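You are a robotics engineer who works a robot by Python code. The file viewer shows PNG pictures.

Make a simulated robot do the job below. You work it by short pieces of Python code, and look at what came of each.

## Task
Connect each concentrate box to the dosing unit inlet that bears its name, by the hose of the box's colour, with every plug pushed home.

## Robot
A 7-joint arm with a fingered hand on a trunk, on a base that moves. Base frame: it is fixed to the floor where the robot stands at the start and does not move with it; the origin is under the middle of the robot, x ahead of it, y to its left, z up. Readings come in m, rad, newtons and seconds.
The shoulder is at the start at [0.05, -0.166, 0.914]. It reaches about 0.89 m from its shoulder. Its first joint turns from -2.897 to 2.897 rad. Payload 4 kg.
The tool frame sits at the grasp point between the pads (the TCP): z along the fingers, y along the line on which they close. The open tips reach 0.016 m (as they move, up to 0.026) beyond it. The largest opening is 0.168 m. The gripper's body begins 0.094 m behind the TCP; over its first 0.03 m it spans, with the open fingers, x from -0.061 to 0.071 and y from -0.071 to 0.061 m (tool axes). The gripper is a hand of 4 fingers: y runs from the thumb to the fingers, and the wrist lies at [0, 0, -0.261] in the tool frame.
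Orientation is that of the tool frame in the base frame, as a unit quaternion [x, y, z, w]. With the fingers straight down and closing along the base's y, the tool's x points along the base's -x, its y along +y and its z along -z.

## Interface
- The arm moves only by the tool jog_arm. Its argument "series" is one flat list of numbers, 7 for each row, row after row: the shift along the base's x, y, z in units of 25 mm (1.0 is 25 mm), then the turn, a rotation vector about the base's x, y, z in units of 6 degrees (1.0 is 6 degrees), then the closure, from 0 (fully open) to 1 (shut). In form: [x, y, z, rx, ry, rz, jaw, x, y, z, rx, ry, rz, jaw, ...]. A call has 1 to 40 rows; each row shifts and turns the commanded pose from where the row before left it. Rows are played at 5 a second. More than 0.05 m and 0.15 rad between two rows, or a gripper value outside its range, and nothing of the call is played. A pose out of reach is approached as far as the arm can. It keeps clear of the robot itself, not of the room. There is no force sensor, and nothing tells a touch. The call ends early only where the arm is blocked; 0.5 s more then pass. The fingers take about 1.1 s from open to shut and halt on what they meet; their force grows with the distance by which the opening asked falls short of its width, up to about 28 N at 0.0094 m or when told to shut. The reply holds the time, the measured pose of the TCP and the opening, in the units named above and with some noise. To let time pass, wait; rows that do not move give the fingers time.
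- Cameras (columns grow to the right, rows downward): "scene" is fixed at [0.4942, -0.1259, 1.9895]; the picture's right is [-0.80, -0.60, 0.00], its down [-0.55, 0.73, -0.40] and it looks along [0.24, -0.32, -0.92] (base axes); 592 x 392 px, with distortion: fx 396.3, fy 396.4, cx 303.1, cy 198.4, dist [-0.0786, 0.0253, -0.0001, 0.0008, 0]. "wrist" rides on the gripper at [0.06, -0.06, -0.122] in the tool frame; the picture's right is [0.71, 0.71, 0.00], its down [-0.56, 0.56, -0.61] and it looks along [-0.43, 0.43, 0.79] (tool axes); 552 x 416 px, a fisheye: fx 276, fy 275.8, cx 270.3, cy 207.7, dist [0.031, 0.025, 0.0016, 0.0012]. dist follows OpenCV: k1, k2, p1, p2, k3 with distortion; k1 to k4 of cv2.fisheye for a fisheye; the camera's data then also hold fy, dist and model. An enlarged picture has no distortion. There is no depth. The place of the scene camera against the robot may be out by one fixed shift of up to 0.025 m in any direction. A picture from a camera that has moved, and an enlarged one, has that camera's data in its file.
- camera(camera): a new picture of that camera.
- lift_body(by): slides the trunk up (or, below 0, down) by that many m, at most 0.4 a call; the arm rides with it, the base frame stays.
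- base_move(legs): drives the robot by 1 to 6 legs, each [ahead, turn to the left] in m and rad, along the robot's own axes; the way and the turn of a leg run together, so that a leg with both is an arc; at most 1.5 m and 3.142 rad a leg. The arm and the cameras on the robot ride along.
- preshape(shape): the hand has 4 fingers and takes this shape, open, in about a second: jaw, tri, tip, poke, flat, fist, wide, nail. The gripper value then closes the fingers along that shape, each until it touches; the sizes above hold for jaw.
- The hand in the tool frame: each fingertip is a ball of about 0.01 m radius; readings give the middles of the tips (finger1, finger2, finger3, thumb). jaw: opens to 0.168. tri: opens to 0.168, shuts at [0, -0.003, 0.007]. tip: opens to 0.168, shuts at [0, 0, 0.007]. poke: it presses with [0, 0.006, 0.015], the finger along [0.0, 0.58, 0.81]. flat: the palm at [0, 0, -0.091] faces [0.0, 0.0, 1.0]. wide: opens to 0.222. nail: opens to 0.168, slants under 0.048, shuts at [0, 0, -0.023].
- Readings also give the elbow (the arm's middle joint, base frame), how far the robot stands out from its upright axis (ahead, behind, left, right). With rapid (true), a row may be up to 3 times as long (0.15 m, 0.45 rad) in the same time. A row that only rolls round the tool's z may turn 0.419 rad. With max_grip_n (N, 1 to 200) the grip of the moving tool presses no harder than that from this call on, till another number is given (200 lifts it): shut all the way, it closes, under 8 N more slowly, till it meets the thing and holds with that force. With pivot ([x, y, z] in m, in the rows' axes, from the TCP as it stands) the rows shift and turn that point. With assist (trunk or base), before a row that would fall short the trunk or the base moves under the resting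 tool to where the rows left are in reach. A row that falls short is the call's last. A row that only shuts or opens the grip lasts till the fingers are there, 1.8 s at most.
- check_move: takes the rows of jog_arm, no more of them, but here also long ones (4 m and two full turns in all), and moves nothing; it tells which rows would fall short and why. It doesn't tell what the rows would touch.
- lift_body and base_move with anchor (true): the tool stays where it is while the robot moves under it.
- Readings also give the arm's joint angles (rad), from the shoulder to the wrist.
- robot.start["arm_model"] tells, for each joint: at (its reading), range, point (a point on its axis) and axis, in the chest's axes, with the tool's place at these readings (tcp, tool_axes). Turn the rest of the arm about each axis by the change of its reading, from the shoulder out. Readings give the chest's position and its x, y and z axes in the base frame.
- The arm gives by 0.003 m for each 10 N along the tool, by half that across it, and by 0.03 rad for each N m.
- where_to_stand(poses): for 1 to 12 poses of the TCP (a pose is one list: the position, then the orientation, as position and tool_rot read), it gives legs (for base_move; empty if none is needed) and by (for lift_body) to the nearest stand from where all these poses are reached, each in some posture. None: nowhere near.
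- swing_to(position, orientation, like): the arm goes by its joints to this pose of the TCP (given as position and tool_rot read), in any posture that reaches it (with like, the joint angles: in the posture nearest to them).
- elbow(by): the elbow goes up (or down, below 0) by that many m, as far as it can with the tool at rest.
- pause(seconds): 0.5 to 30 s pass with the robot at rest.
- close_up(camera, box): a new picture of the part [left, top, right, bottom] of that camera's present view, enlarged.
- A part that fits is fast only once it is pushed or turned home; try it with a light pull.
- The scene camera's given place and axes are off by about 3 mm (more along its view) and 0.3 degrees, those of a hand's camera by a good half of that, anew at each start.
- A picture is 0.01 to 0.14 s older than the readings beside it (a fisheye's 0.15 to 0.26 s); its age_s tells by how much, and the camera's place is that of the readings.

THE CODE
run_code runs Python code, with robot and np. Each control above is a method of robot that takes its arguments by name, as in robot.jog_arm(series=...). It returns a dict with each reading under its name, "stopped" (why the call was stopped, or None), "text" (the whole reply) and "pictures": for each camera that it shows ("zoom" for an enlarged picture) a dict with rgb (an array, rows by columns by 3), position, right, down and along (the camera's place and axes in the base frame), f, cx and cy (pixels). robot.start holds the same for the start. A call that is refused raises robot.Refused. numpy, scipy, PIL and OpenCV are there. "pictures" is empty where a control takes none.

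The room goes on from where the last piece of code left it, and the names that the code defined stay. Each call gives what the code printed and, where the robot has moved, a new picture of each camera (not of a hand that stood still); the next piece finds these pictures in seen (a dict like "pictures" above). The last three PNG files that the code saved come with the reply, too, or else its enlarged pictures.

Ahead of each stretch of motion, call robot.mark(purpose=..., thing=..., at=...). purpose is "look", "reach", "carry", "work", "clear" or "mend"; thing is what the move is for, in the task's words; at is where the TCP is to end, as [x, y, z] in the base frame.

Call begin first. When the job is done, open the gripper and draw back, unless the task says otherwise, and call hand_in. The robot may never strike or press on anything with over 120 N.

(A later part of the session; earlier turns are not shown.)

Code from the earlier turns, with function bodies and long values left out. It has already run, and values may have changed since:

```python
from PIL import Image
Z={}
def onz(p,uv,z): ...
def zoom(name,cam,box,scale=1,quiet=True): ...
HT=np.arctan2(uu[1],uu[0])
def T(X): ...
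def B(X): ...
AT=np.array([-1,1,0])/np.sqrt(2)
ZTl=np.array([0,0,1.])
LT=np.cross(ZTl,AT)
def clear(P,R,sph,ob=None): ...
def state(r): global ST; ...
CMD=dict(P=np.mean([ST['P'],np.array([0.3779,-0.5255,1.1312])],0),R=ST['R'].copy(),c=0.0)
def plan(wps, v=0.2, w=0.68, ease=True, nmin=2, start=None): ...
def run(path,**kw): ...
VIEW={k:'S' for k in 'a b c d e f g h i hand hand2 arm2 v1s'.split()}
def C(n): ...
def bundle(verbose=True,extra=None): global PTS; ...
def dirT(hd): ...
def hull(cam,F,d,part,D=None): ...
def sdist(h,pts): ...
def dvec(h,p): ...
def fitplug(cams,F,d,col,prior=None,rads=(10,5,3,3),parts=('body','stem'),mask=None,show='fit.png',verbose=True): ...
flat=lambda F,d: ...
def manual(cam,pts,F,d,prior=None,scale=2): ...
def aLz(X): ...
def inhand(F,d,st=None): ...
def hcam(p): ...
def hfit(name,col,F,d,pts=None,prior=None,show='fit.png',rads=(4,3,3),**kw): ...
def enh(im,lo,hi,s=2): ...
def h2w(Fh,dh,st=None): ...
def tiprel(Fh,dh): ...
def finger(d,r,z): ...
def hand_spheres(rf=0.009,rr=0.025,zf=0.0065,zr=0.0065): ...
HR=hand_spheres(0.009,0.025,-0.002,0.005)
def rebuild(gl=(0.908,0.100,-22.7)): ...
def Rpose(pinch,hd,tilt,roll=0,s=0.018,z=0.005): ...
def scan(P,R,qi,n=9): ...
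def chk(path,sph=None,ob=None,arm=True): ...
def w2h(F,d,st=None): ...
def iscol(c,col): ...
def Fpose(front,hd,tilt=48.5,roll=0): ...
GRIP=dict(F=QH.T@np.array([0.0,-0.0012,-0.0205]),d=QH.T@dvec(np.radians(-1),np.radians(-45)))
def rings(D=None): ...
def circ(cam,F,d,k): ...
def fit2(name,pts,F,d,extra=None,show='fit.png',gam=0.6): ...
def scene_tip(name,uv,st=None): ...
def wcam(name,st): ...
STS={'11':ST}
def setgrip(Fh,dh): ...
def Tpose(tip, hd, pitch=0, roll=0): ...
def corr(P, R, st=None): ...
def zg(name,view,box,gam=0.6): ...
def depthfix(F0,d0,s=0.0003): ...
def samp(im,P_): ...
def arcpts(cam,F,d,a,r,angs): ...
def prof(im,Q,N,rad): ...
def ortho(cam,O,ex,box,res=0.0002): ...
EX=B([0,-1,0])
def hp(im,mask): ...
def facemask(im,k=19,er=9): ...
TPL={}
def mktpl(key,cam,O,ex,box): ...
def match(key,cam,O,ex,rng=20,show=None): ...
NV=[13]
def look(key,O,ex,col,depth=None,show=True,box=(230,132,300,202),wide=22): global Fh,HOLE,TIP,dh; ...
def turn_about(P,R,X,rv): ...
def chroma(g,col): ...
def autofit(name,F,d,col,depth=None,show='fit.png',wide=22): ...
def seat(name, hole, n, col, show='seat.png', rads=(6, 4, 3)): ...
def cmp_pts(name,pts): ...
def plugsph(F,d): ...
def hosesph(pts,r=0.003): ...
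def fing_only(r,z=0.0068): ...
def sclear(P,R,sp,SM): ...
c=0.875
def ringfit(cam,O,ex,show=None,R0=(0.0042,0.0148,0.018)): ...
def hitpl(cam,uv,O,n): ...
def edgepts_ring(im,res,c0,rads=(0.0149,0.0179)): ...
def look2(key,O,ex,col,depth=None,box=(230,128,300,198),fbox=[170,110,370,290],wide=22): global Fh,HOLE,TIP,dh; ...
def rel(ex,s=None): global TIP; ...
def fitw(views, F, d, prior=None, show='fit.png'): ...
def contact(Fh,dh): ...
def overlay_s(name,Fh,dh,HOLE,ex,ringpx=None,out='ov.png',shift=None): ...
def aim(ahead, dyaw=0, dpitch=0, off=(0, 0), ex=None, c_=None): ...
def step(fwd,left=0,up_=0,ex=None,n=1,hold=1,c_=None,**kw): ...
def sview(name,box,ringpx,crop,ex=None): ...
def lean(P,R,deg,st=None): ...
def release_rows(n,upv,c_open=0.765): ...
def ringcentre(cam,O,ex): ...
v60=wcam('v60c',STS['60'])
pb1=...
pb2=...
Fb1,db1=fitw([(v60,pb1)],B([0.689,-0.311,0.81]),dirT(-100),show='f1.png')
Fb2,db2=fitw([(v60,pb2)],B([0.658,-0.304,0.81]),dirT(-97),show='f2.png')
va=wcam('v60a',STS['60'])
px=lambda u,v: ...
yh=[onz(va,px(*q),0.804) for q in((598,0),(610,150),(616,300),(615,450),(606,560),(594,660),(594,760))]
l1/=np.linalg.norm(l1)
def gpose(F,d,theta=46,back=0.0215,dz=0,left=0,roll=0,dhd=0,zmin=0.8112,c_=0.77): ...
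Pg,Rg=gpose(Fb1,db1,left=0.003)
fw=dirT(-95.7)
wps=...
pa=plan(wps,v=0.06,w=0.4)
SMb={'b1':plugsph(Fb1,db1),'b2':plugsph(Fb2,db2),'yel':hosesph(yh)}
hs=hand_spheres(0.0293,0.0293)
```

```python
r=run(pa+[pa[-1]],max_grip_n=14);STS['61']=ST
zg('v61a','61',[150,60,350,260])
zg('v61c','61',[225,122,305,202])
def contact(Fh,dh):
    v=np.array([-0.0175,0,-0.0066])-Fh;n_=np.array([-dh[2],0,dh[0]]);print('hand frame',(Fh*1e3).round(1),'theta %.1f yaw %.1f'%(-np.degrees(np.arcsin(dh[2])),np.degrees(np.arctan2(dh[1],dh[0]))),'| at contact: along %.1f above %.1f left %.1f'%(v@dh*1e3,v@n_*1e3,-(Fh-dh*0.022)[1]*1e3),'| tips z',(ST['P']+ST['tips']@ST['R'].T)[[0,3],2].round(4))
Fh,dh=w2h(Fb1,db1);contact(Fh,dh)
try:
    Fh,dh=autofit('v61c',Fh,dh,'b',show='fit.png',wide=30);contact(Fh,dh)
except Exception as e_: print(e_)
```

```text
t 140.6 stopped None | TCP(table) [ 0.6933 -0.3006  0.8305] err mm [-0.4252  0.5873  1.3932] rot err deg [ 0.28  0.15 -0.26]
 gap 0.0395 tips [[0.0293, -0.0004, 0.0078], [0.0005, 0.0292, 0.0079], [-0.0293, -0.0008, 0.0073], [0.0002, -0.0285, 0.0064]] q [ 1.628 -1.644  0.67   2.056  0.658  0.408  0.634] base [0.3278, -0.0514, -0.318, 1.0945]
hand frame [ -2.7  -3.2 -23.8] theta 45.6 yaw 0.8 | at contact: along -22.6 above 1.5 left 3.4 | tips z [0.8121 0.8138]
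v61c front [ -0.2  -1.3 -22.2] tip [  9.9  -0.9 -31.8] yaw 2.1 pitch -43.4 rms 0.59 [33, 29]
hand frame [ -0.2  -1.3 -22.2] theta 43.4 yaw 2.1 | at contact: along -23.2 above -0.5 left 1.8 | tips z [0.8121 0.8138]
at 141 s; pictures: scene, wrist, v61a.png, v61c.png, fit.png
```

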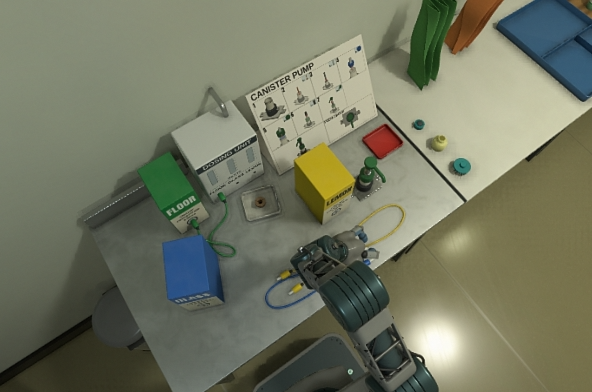

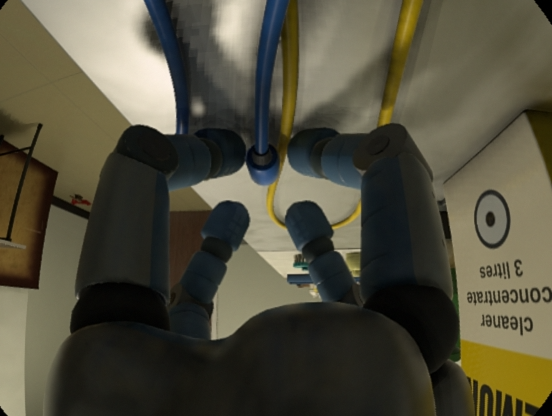

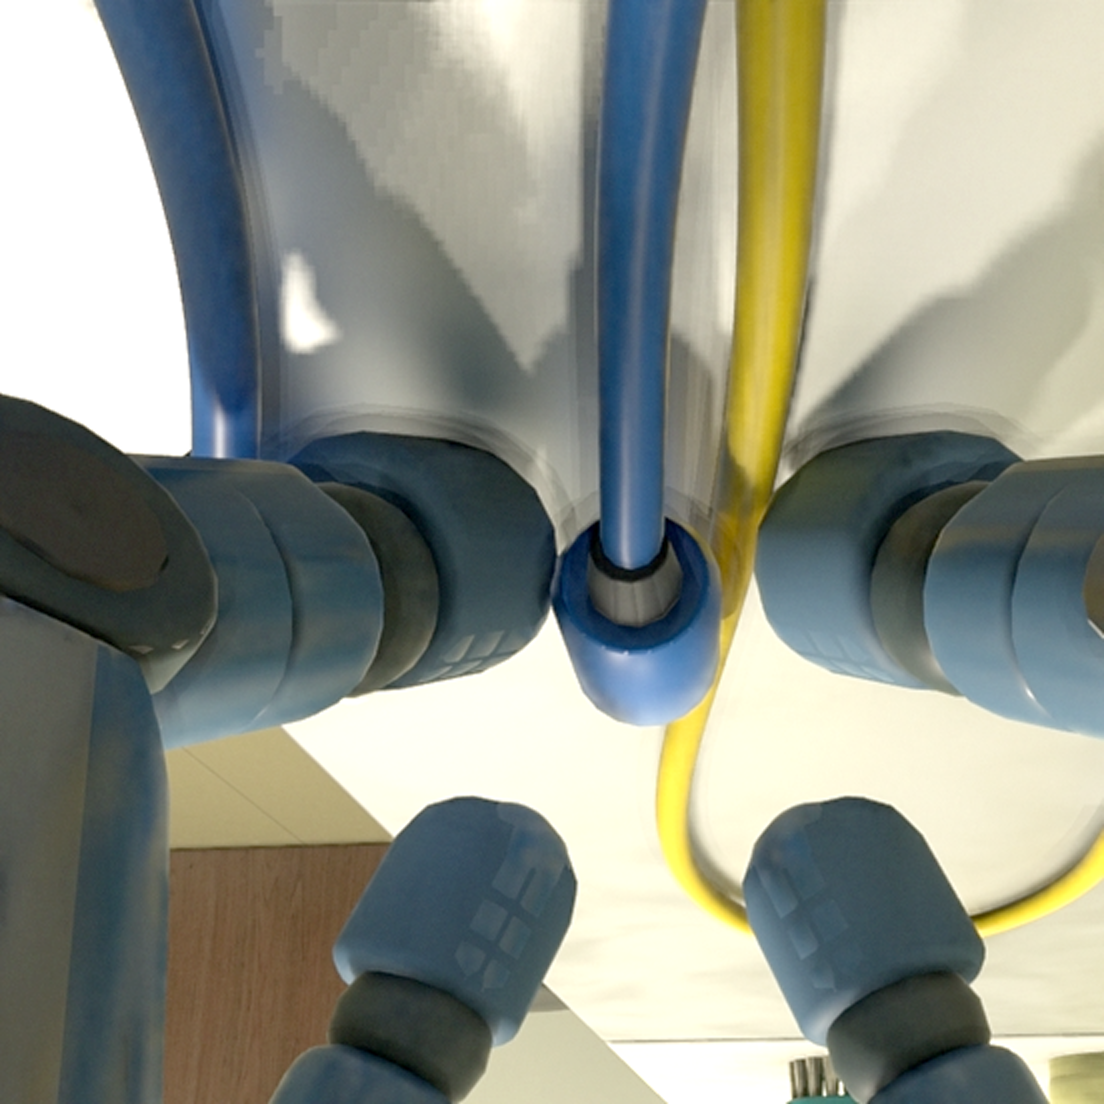

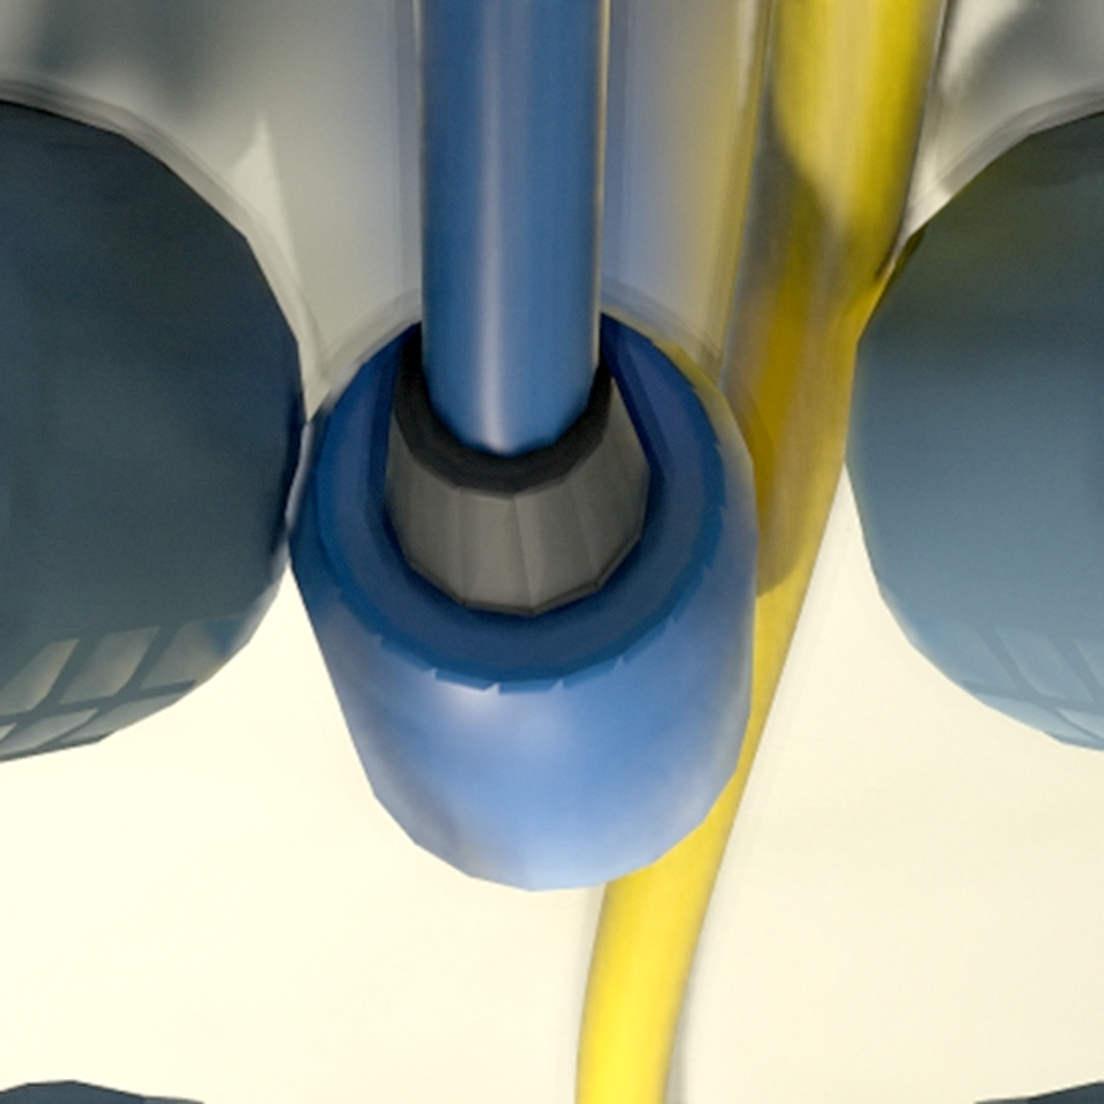

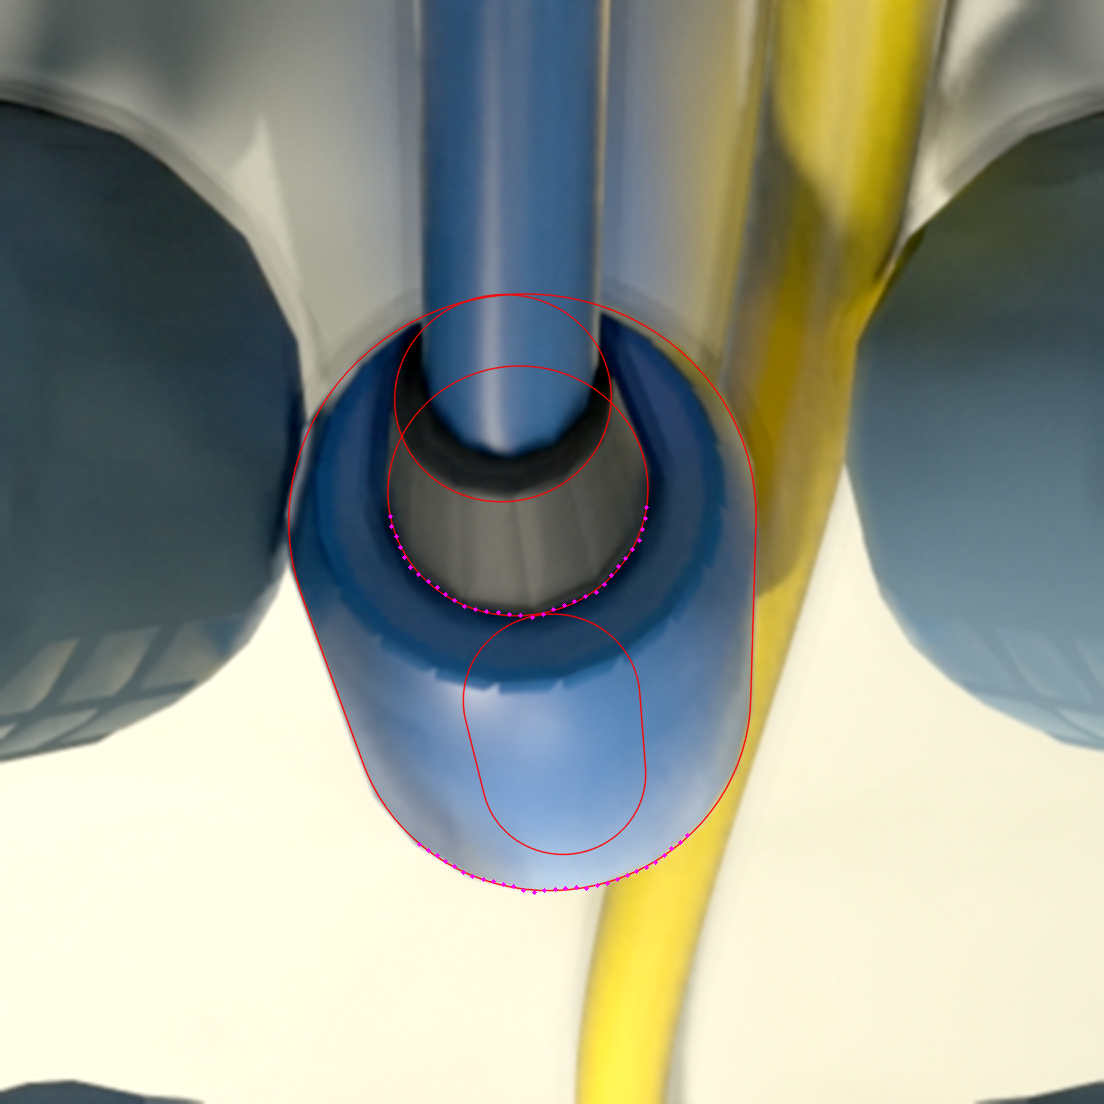

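```python
P0,R0=lean(CMD['P'].copy(),CMD['R'].copy(),3);P0=P0+fw*0.0012-l1*0.0008
pa=[(P0+[0,0,z_],R0,c_) for z_,c_ in((0,0.77),(-0.0003,0.80),(-0.0015,0.83),(-0.002,0.875),(-0.002,0.875))]
r=run(pa,max_grip_n=14);STS['62']=ST
zg('v62c','62',[225,122,305,202])
Fh,dh=autofit('v62c',Fh+np.array([0.0,0.001,0.002]),dvec(0,np.radians(-45)),'b',show='fit.png',wide=30);tiprel(Fh,dh)
print((ST['P']+ST['tips']@ST['R'].T)[:,2],T(h2w(Fh,dh)[0]),np.linalg.norm(ST['tips'][0]-ST['tips'][3]))
```

```text
t 141.8 stopped None | TCP(table) [ 0.694  -0.3008  0.8276] err mm [ 1.0865  0.5755 -0.1603] rot err deg [ 0.1   0.05 -0.26]
 gap 0.0347 tips [[0.0224, -0.0005, 0.0052], [0.0, 0.016, 0.0027], [-0.0164, 0.0011, 0.003], [0.0016, -0.0247, 0.005]] q [ 1.627 -1.688  0.707  2.047  0.716  0.407  0.663] base [0.3278, -0.0514, -0.318, 1.093]
v62c front [  0.3  -0.7 -20. ] tip [ 10.1  -0.6 -29.9] yaw 0.4 pitch -45.5 rms 0.52 [33, 29]
along -22.0 perp [-1.1 16.3 -0.9]
along -4.5 perp [14.2 12.1 14. ]
along -3.7 perp [ 14.7 -10.1  14.3]
along -24.0 perp [ -2.1 -15.5  -2.2]
[0.8136 0.8323 0.8328 0.8123] [ 0.6919 -0.313   0.812 ] 0.03191112658619247
at 142 s; pictures: scene, wrist, v62c.png, fit.png
```

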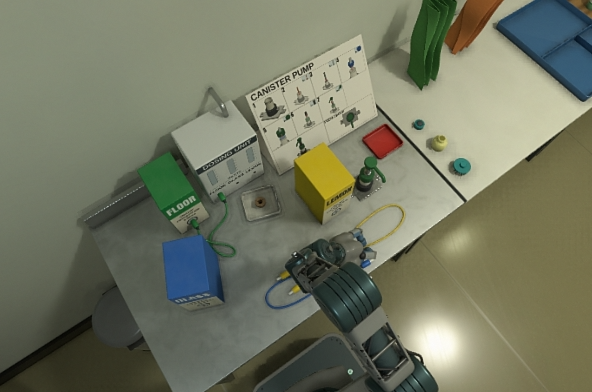

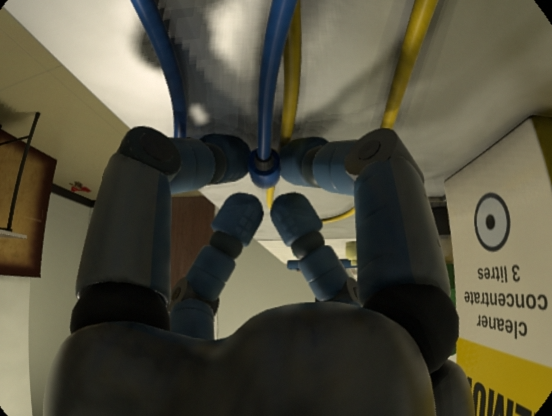

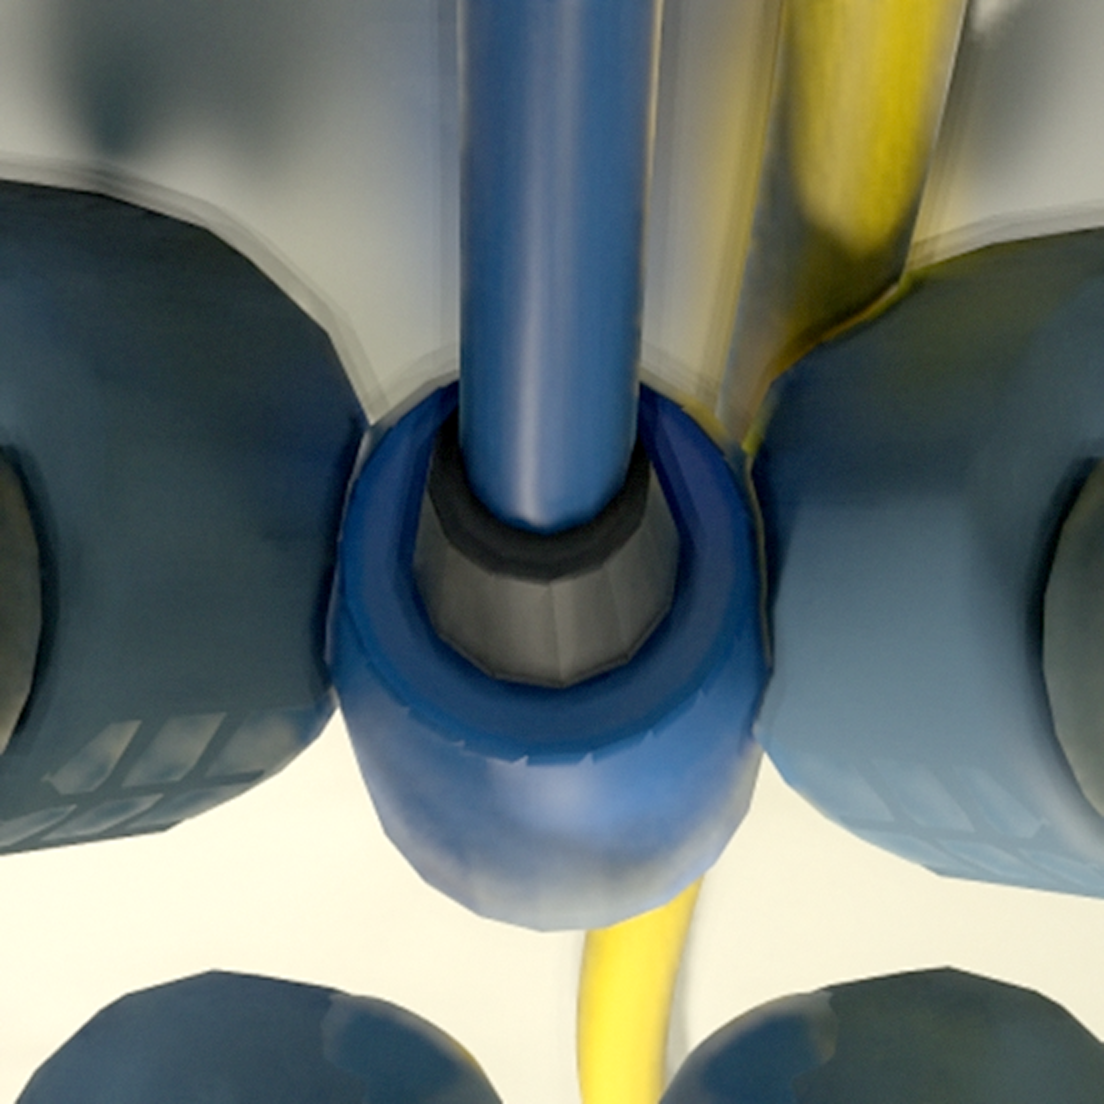

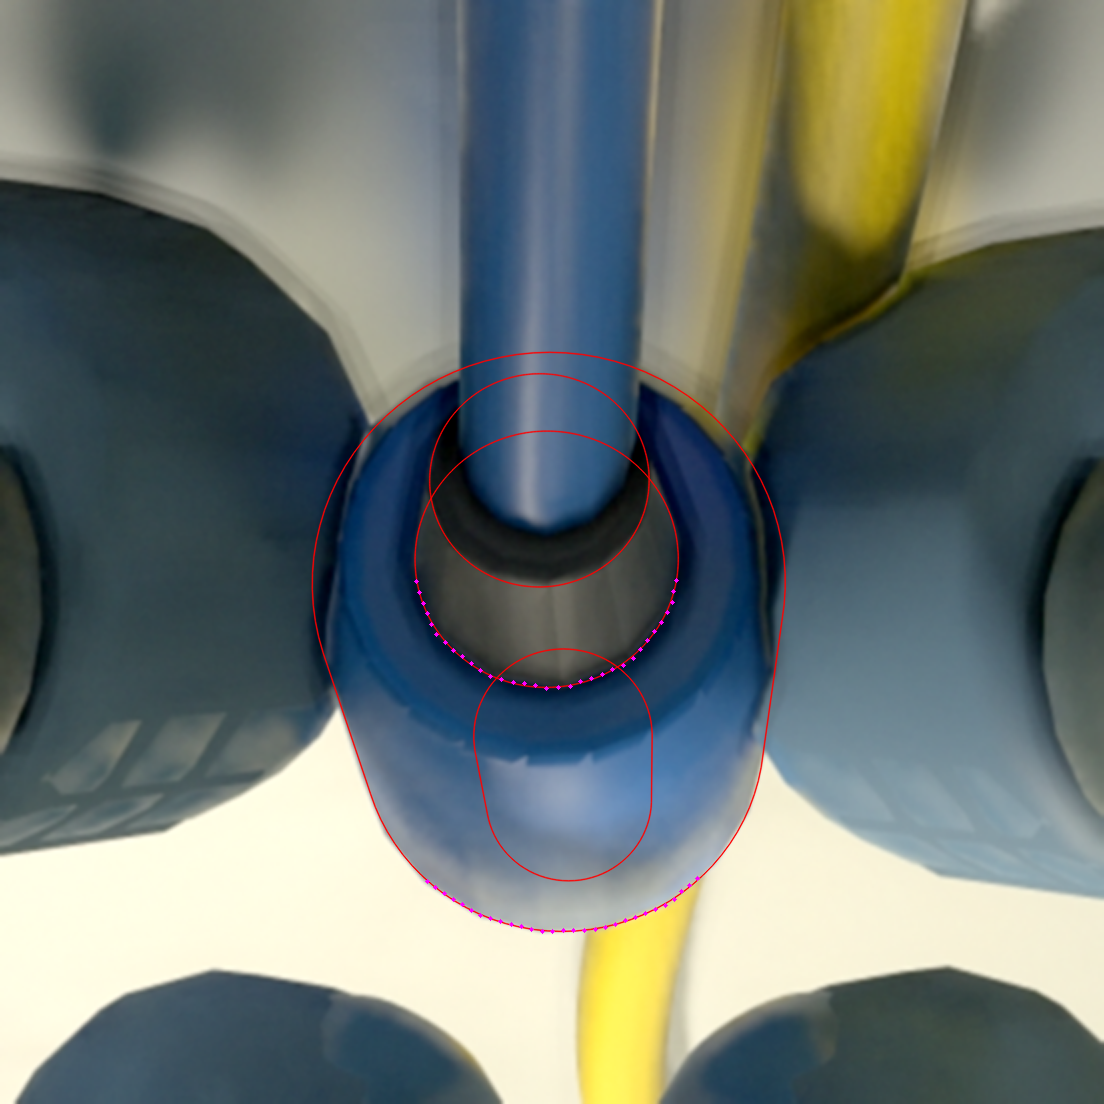

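```python
setgrip(Fh,dh)
IG=B([1.0906,-0.111,0.846])
for k_ in ('iG','iL'): mktpl(k_,C('v2a'),PTS[k_],EX,TPL['iF'][2])
print(TPL['iF'][2])
w1=(CMD['P']+B([0.003,0.006,0.035]),CMD['R'],c)
w2=(*Fpose(B([0.765,-0.21,0.90]),-58,42,0),c)
w3=(*Fpose(B([0.91,-0.125,0.90]),-14,44,0),c)
w4=(*Tpose(IG+B([-0.045,0,0.012]),0,0,0),c)
path=plan([w1,w2,w3,w4],v=0.17,w=0.62);chk(path,HR)
print([T(p_+r_@GRIP['F']).round(3) for p_,r_,_ in path])
robot.mark(purpose='carry',thing='blue hose plug to the GLASS inlet',at=[float(x) for x in w4[0]])
r=run(path[:8]);STS['63']=ST
zg('v63c','63',[225,122,305,202])
Fh,dh=autofit('v63c',Fh,dh,'b',show='fit.png',wide=30);tiprel(Fh,dh)
```

```text
(-0.04, 0.08, 0.012, 0.047)
19 rows; hand {'tray': 0.0236, 'table': 0.0135, 'g1': 0.0482} arm {} [ 1.33 -1.33  0.74  1.75  0.   -0.15 -0.78]
every row is in reach

[array([ 0.691, -0.312,  0.824]), array([ 0.694, -0.307,  0.848]), array([ 0.706, -0.287,  0.871]), array([ 0.719, -0.268,  0.883]), array([ 0.731, -0.25 ,  0.891]), array([ 0.743, -0.234,  0.896]), array([ 0.756, -0.219,  0.899]), array([ 0.768, -0.207,  0.9  ]), array([ 0.783, -0.194,  0.9  ]), array([ 0.8  , -0.181,  0.9  ]), array([ 0.82 , -0.166,  0.9  ]), array([ 0.843, -0.152,  0.9  ]), array([ 0.871, -0.137,  0.9  ]), array([ 0.903, -0.126,  0.9  ]), array([ 0.936, -0.12 ,  0.896]), array([ 0.968, -0.116,  0.886]), array([ 0.998, -0.113,  0.873]), array([ 1.021, -0.111,  0.863]), array([ 1.032, -0.111,  0.858])]
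t 144.0 stopped None | TCP(table) [ 0.7626 -0.1956  0.9133] err mm [ 1.2202 -0.3727 -1.3189] rot err deg [-0.12 -0.1  -0.17]
 gap 0.0331 tips [[0.0224, -0.0005, 0.0052], [-0.0002, 0.0158, 0.0032], [-0.0153, -0.0001, 0.0024], [-0.0004, -0.0245, 0.0051]] q [ 1.529 -1.944  0.34   2.327  0.75   0.237  0.339] base [0.3278, -0.0514, -0.318, 1.093]
v63c front [  2.5  -1.  -17.3] tip [ 13.8  -1.1 -25.6] yaw -0.4 pitch -36.1 rms 0.71 [33, 28]
along -22.3 perp [-0.6 16.3 -1. ]
along -1.3 perp [ 9.8 12.  13.4]
along -2.1 perp [ 9.9 -9.9 13.7]
along -22.9 perp [ -1.  -16.7  -1.2]
at 144 s; pictures: scene, wrist, v63c.png, fit.png
```

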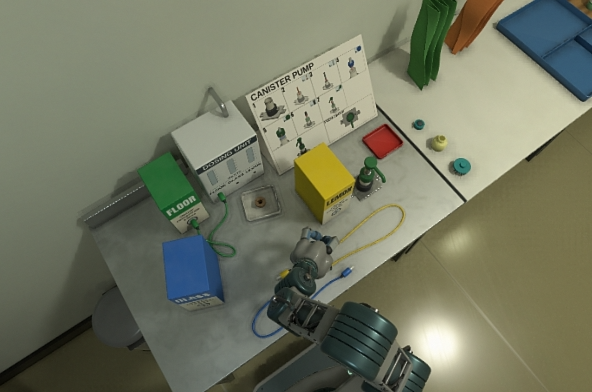

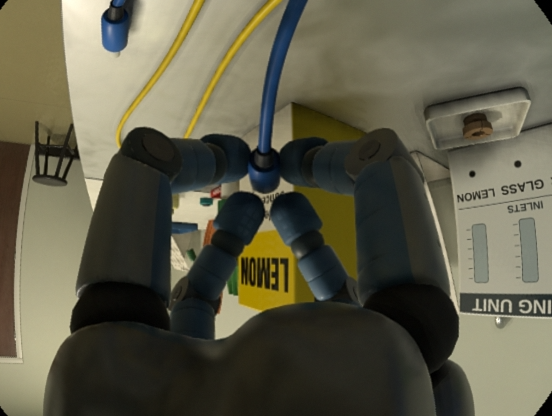

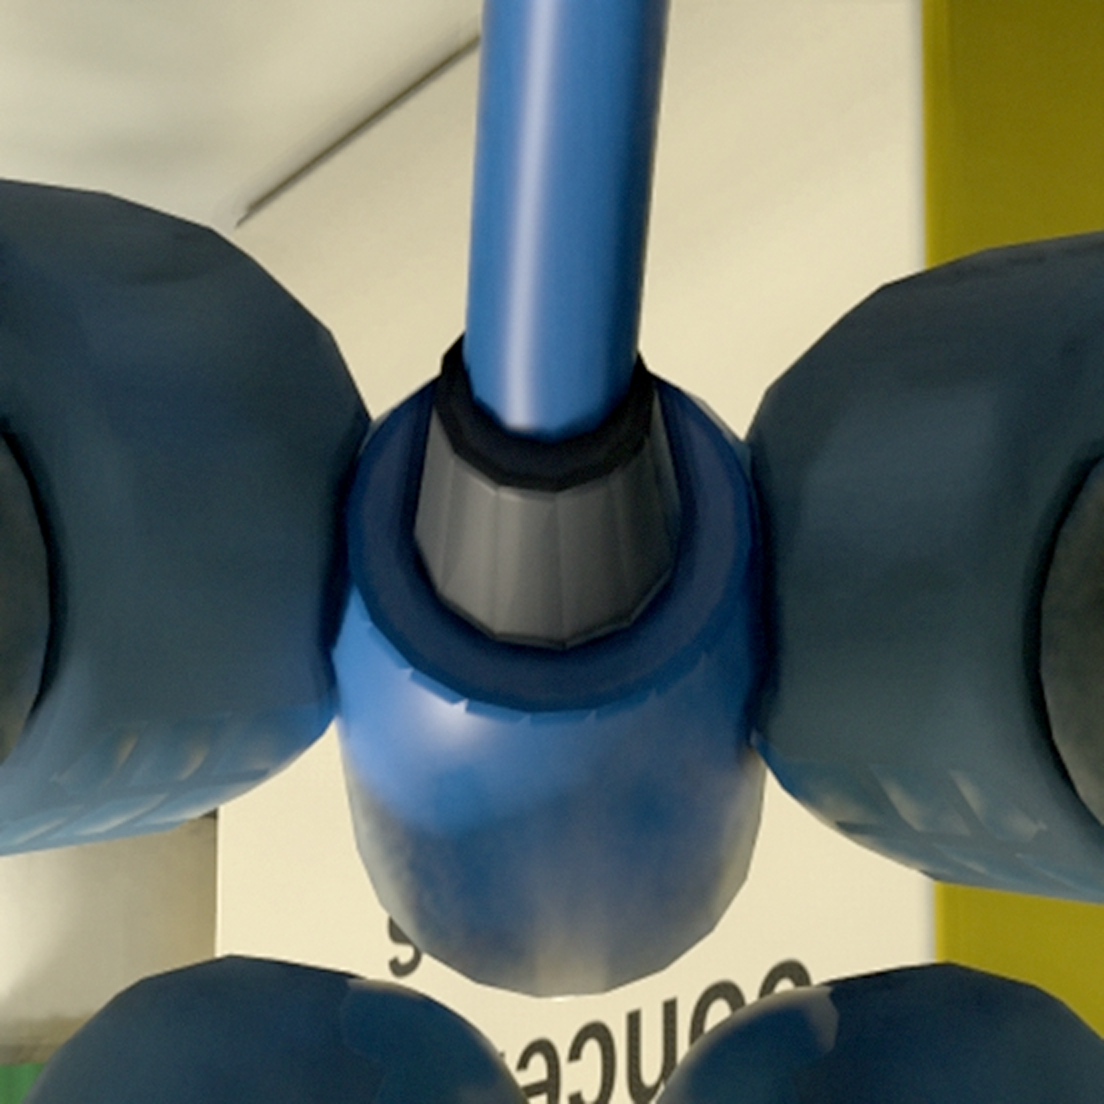

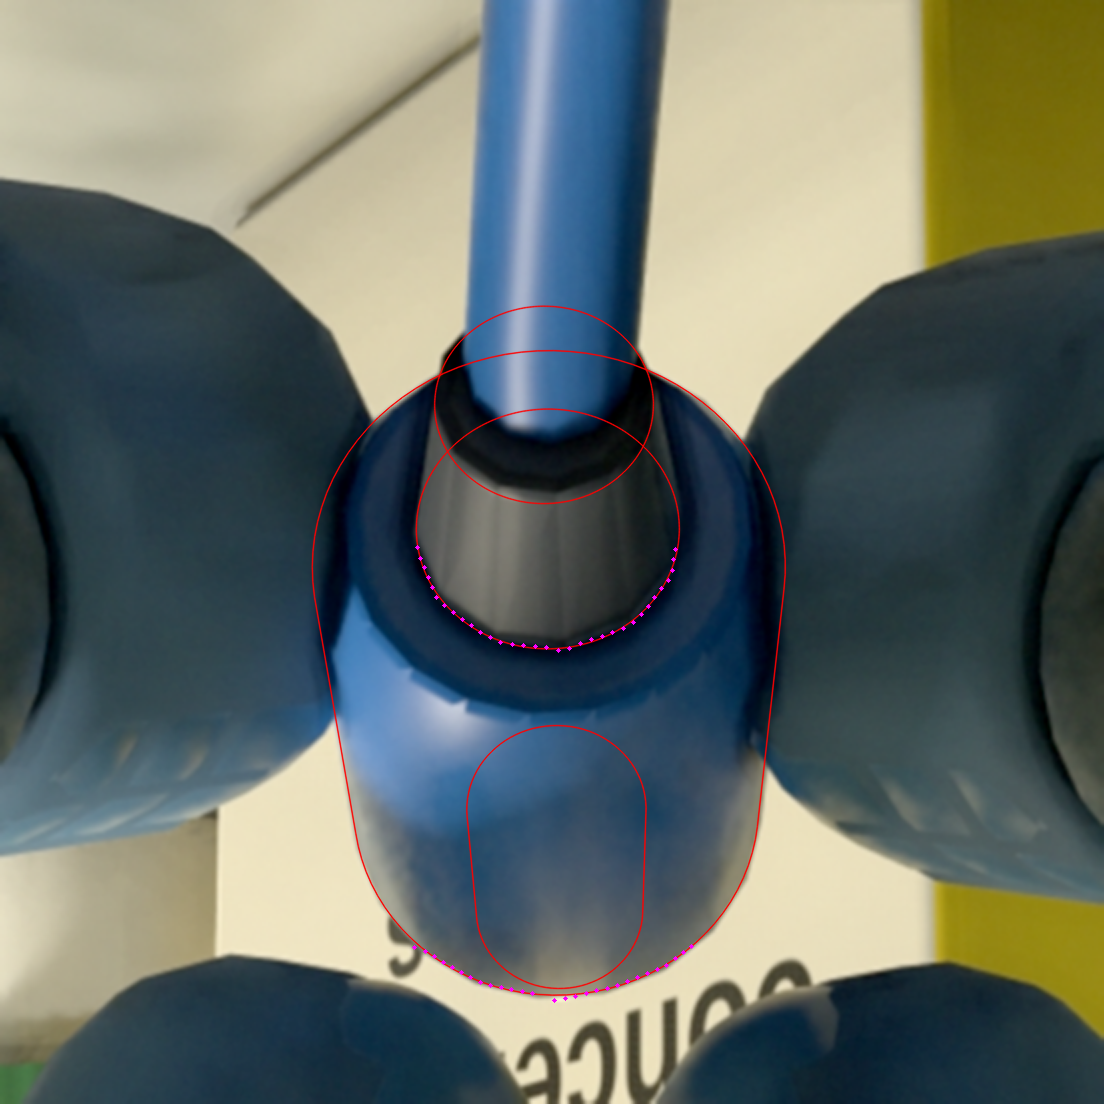

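```python
setgrip(Fh+np.array([-0.001,0,-0.001]),dvec(0,np.radians(-40)))
w3=(*Fpose(B([0.91,-0.125,0.89]),-14,41,0),c)
w4=(*Tpose(IG+B([-0.045,0,0.010]),0,0,0),c)
path=plan([w3,w4],v=0.17,w=0.62)
print([{k:round(v*1e3) for k,v in clear(p_,r_,HR).items() if v<0.03} for p_,r_,_ in path])
r=run(path+[path[-1]],max_grip_n=22)
NV[0]=63
e=look2('iG',IG,EX,'b',box=(230,132,300,202),fbox=[150,120,370,320],wide=30);tiprel(Fh,dh)
```

```text
[{}, {}, {}, {}, {}, {}, {}, {}, {}, {}, {'tray': 25}, {'tray': 22}]
t 147.2 stopped None | TCP(table) [ 1.0191 -0.1105  0.8691] err mm [ 0.4239 -0.5324  0.0151] rot err deg [-0.11  0.14 -0.13]
 gap 0.0306 tips [[0.0203, -0.0001, 0.0054], [0.0004, 0.0093, 0.0003], [-0.009, -0.0001, 0.001], [0.0, -0.0231, 0.0053]] q [ 1.295 -1.292  0.754  1.677 -0.002  0.012 -0.791] base [0.3278, -0.0514, -0.318, 1.0958]
v64c front [  0.6  -0.8 -19.6] tip [ 10.7  -1.  -29.3] yaw -1.1 pitch -43.8 rms 1.2 [33, 24]
  hole [ 1.0906 -0.111   0.846 ] 0.99 | hole-tip mm: ahead 44.5 left 0.6 up -7.4 | plug yaw -0.9 pitch -3.9
along -20.9 perp [ 0.1 14.8 -0.2]
along -9.3 perp [12.5  7.5 12.8]
along -8.7 perp [12.  -5.7 12.6]
along -21.9 perp [ -1.1 -15.8  -0.8]
at 147 s; pictures: scene, wrist, face.png, fit64.png, match.png
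```

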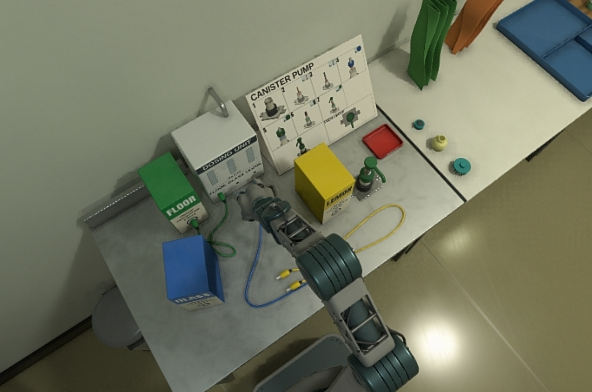

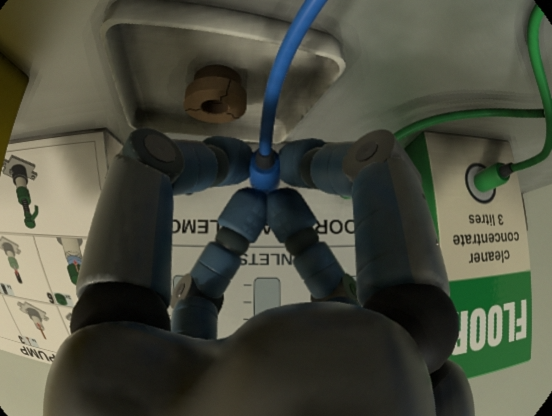

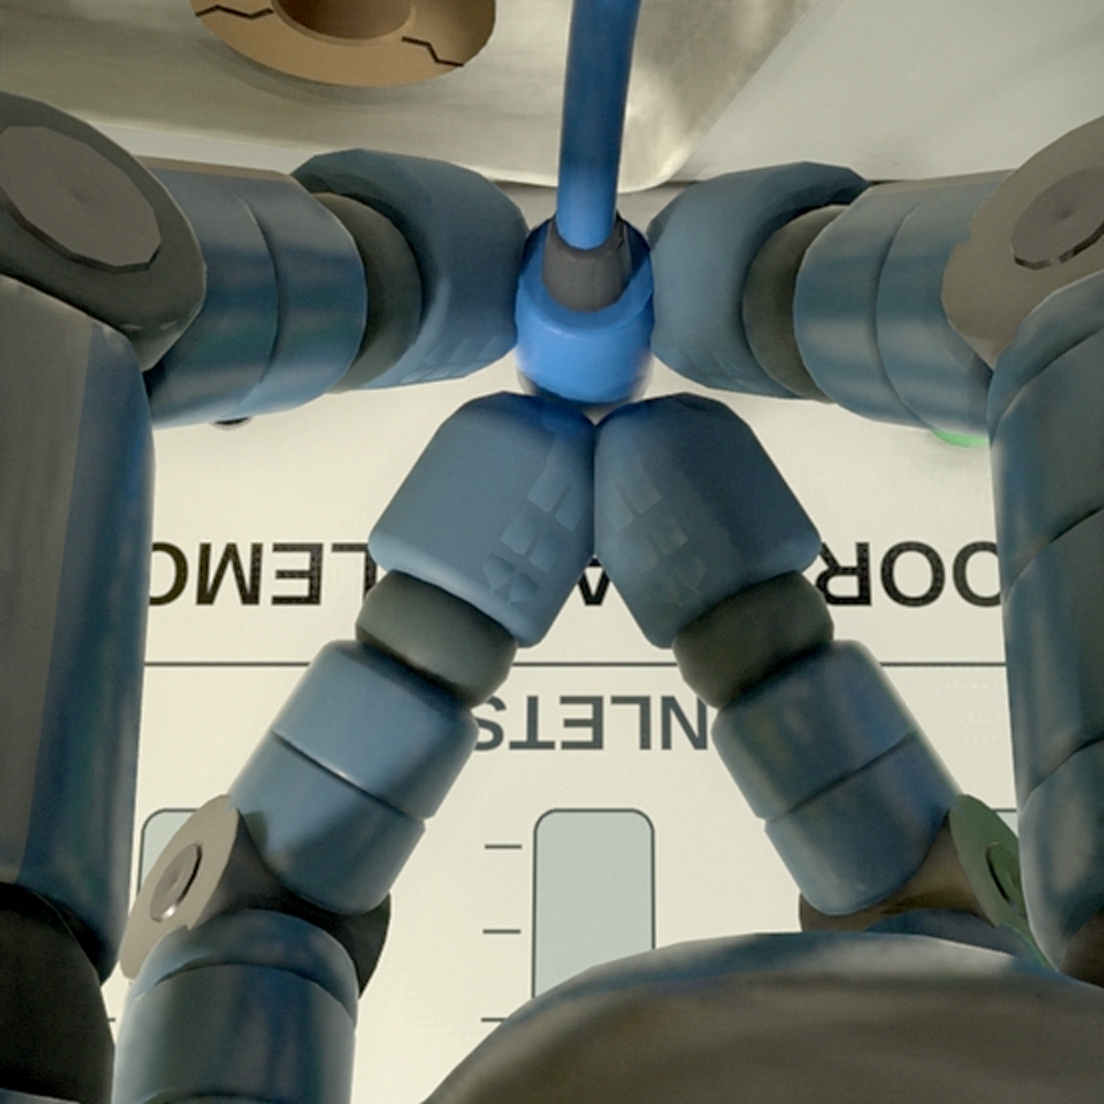

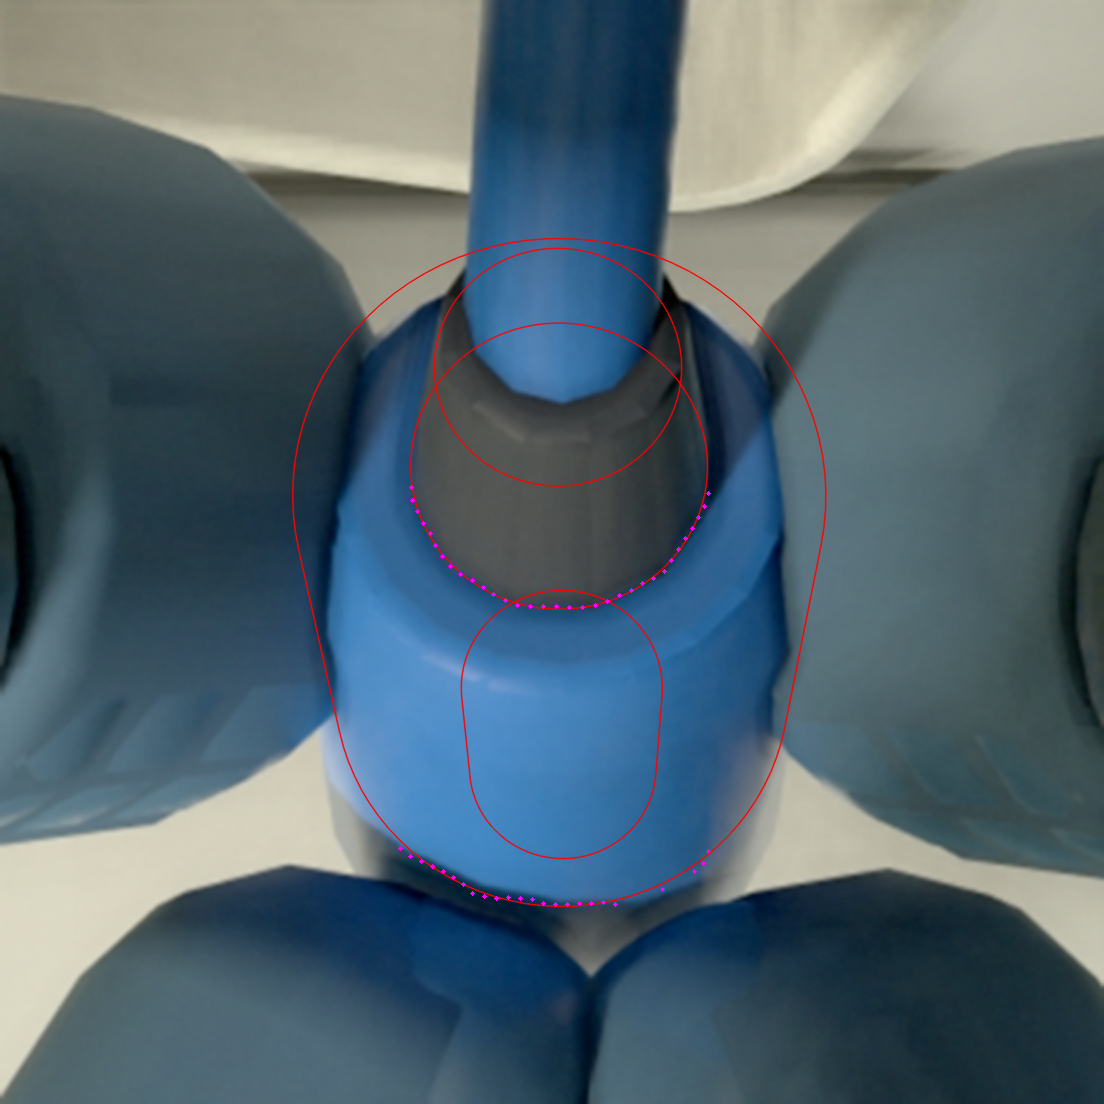

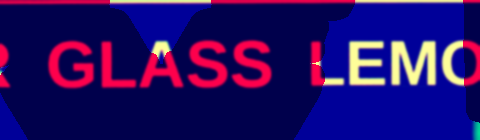

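```python
Image.fromarray(enh(255*(Z['v64c']['rgb']/255.)**0.6,20,200,2)).save('raw.png')
zoom('s64','scene',[215,165,285,225],2);VIEW['s64']='S'
```

```text
at 148 s; pictures: raw.png, s64.png
```

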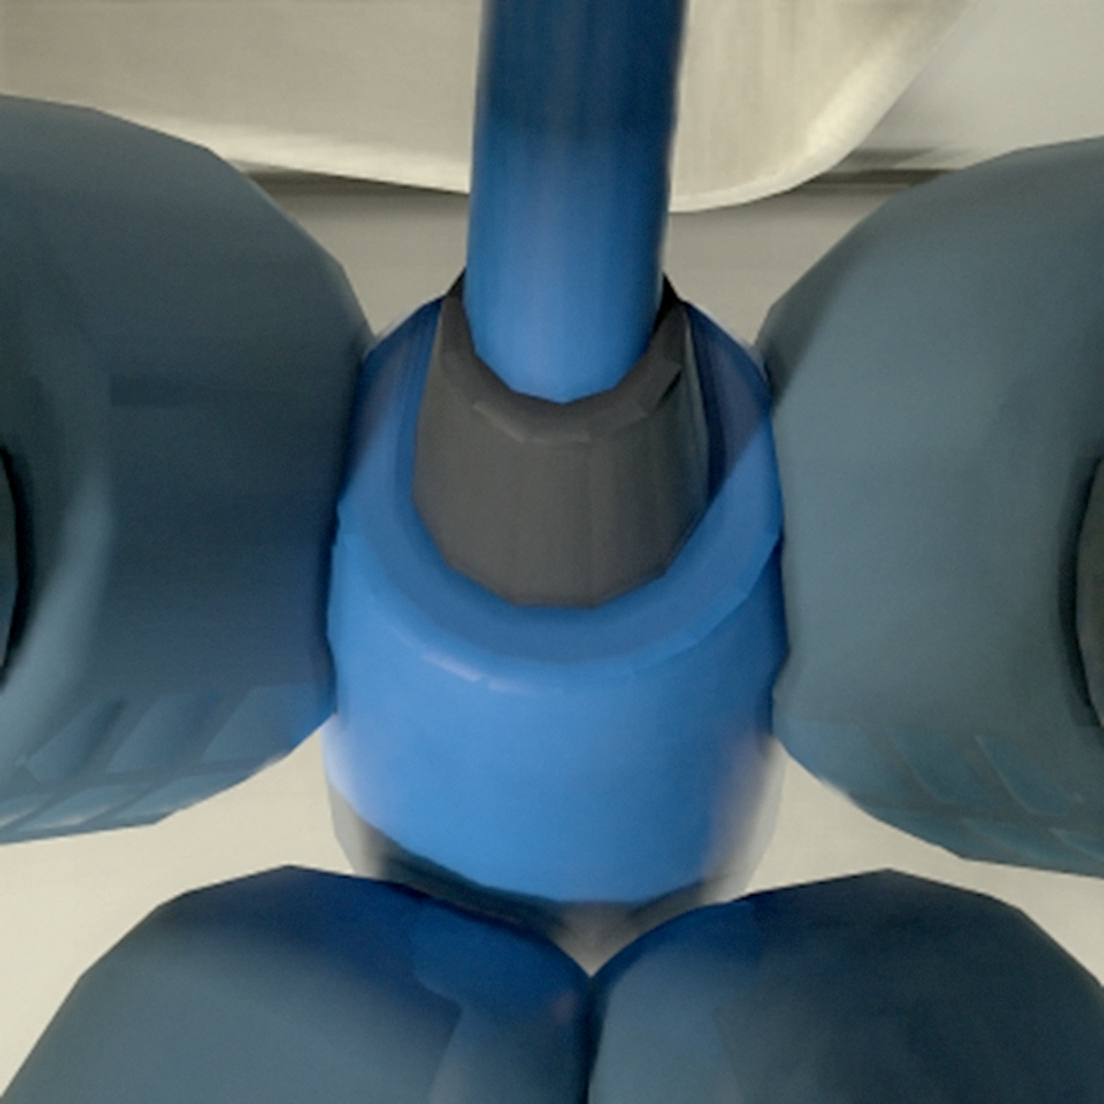

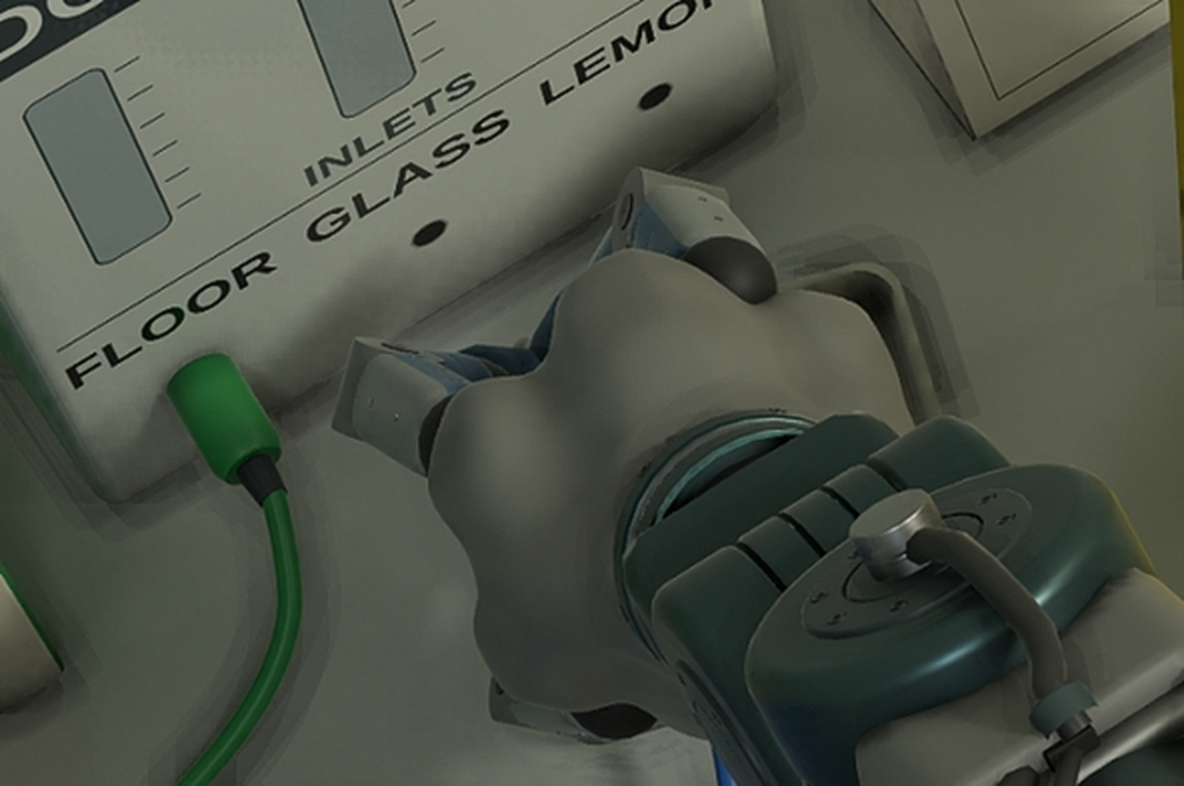

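```python
cpH=hcam(Z['v64c'])['position'];r0=np.linalg.norm(Fh-dh*0.022-cpH);print(r0)
dp=lambda r_:(lambda F,d:[(np.linalg.norm(F-d*0.022-cpH)-r_)/0.0002])
p63=dict(body=[(345,780),(352,835),(365,872),(380,903),(763,790),(757,835),(748,872),(730,905)],bbase=[(416,530),(437,600),(495,640),(563,648),(628,628),(672,577),(680,520)],bend=[(440,420),(455,455),(497,484),(553,492),(607,477),(643,440),(653,400)])
fit2('v63c',p63,Fh,dvec(0,np.radians(-37)),extra=dp(r0),show=None)
p64=dict(body=[(322,735),(328,790),(338,840),(355,870),(784,760),(778,825),(761,868),(745,893)],bbase=[(412,495),(428,530),(447,565),(480,587),(516,604),(556,606),(596,606),(632,591),(667,573),(688,541),(708,505)],bend=[(444,355),(460,390),(480,414),(520,440),(556,443),(592,443),(625,432),(655,410),(680,372)])
F64,d64=fit2('v64c',p64,Fh,dvec(0,np.radians(-37)),extra=dp(r0));tiprel(F64,d64)
```

```text
0.14384214291190714
front [  2.8  -1.  -17. ] tip [ 14.2  -1.1 -25. ] yaw -0.5 pitch -35.1 res [ 0.   0.7 -0.7 -1.   0.3 -0.1 -0.2 -1.   0.3  1.8  1.2  0.8  1.7  1.3  0.2 -0.6  0.  -0.9 -1.4 -0.6 -0.3 -0.4 -0. ]
front [  3.2  -1.  -17. ] tip [ 14.5  -1.4 -25.2] yaw -1.8 pitch -36.3 res [-0.5 -0.2 -0.  -1.3 -1.5  0.2 -0.2 -0.5  1.2  0.   1.8  0.7  1.1 -0.4  0.8 -0.1  1.4 -0.3  1.  -0.3 -0.8 -0.6  0.3 -1.2 -0.4 -0.2 -0.2 -0.2  0.1]
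along -21.5 perp [-0.4 14.8 -1.1]
along -7.6 perp [ 9.2  7.7 12.2]
along -6.8 perp [ 8.6 -5.6 11.9]
along -22.3 perp [ -1.6 -15.8  -1.5]
at 148 s; pictures: fit.png
```

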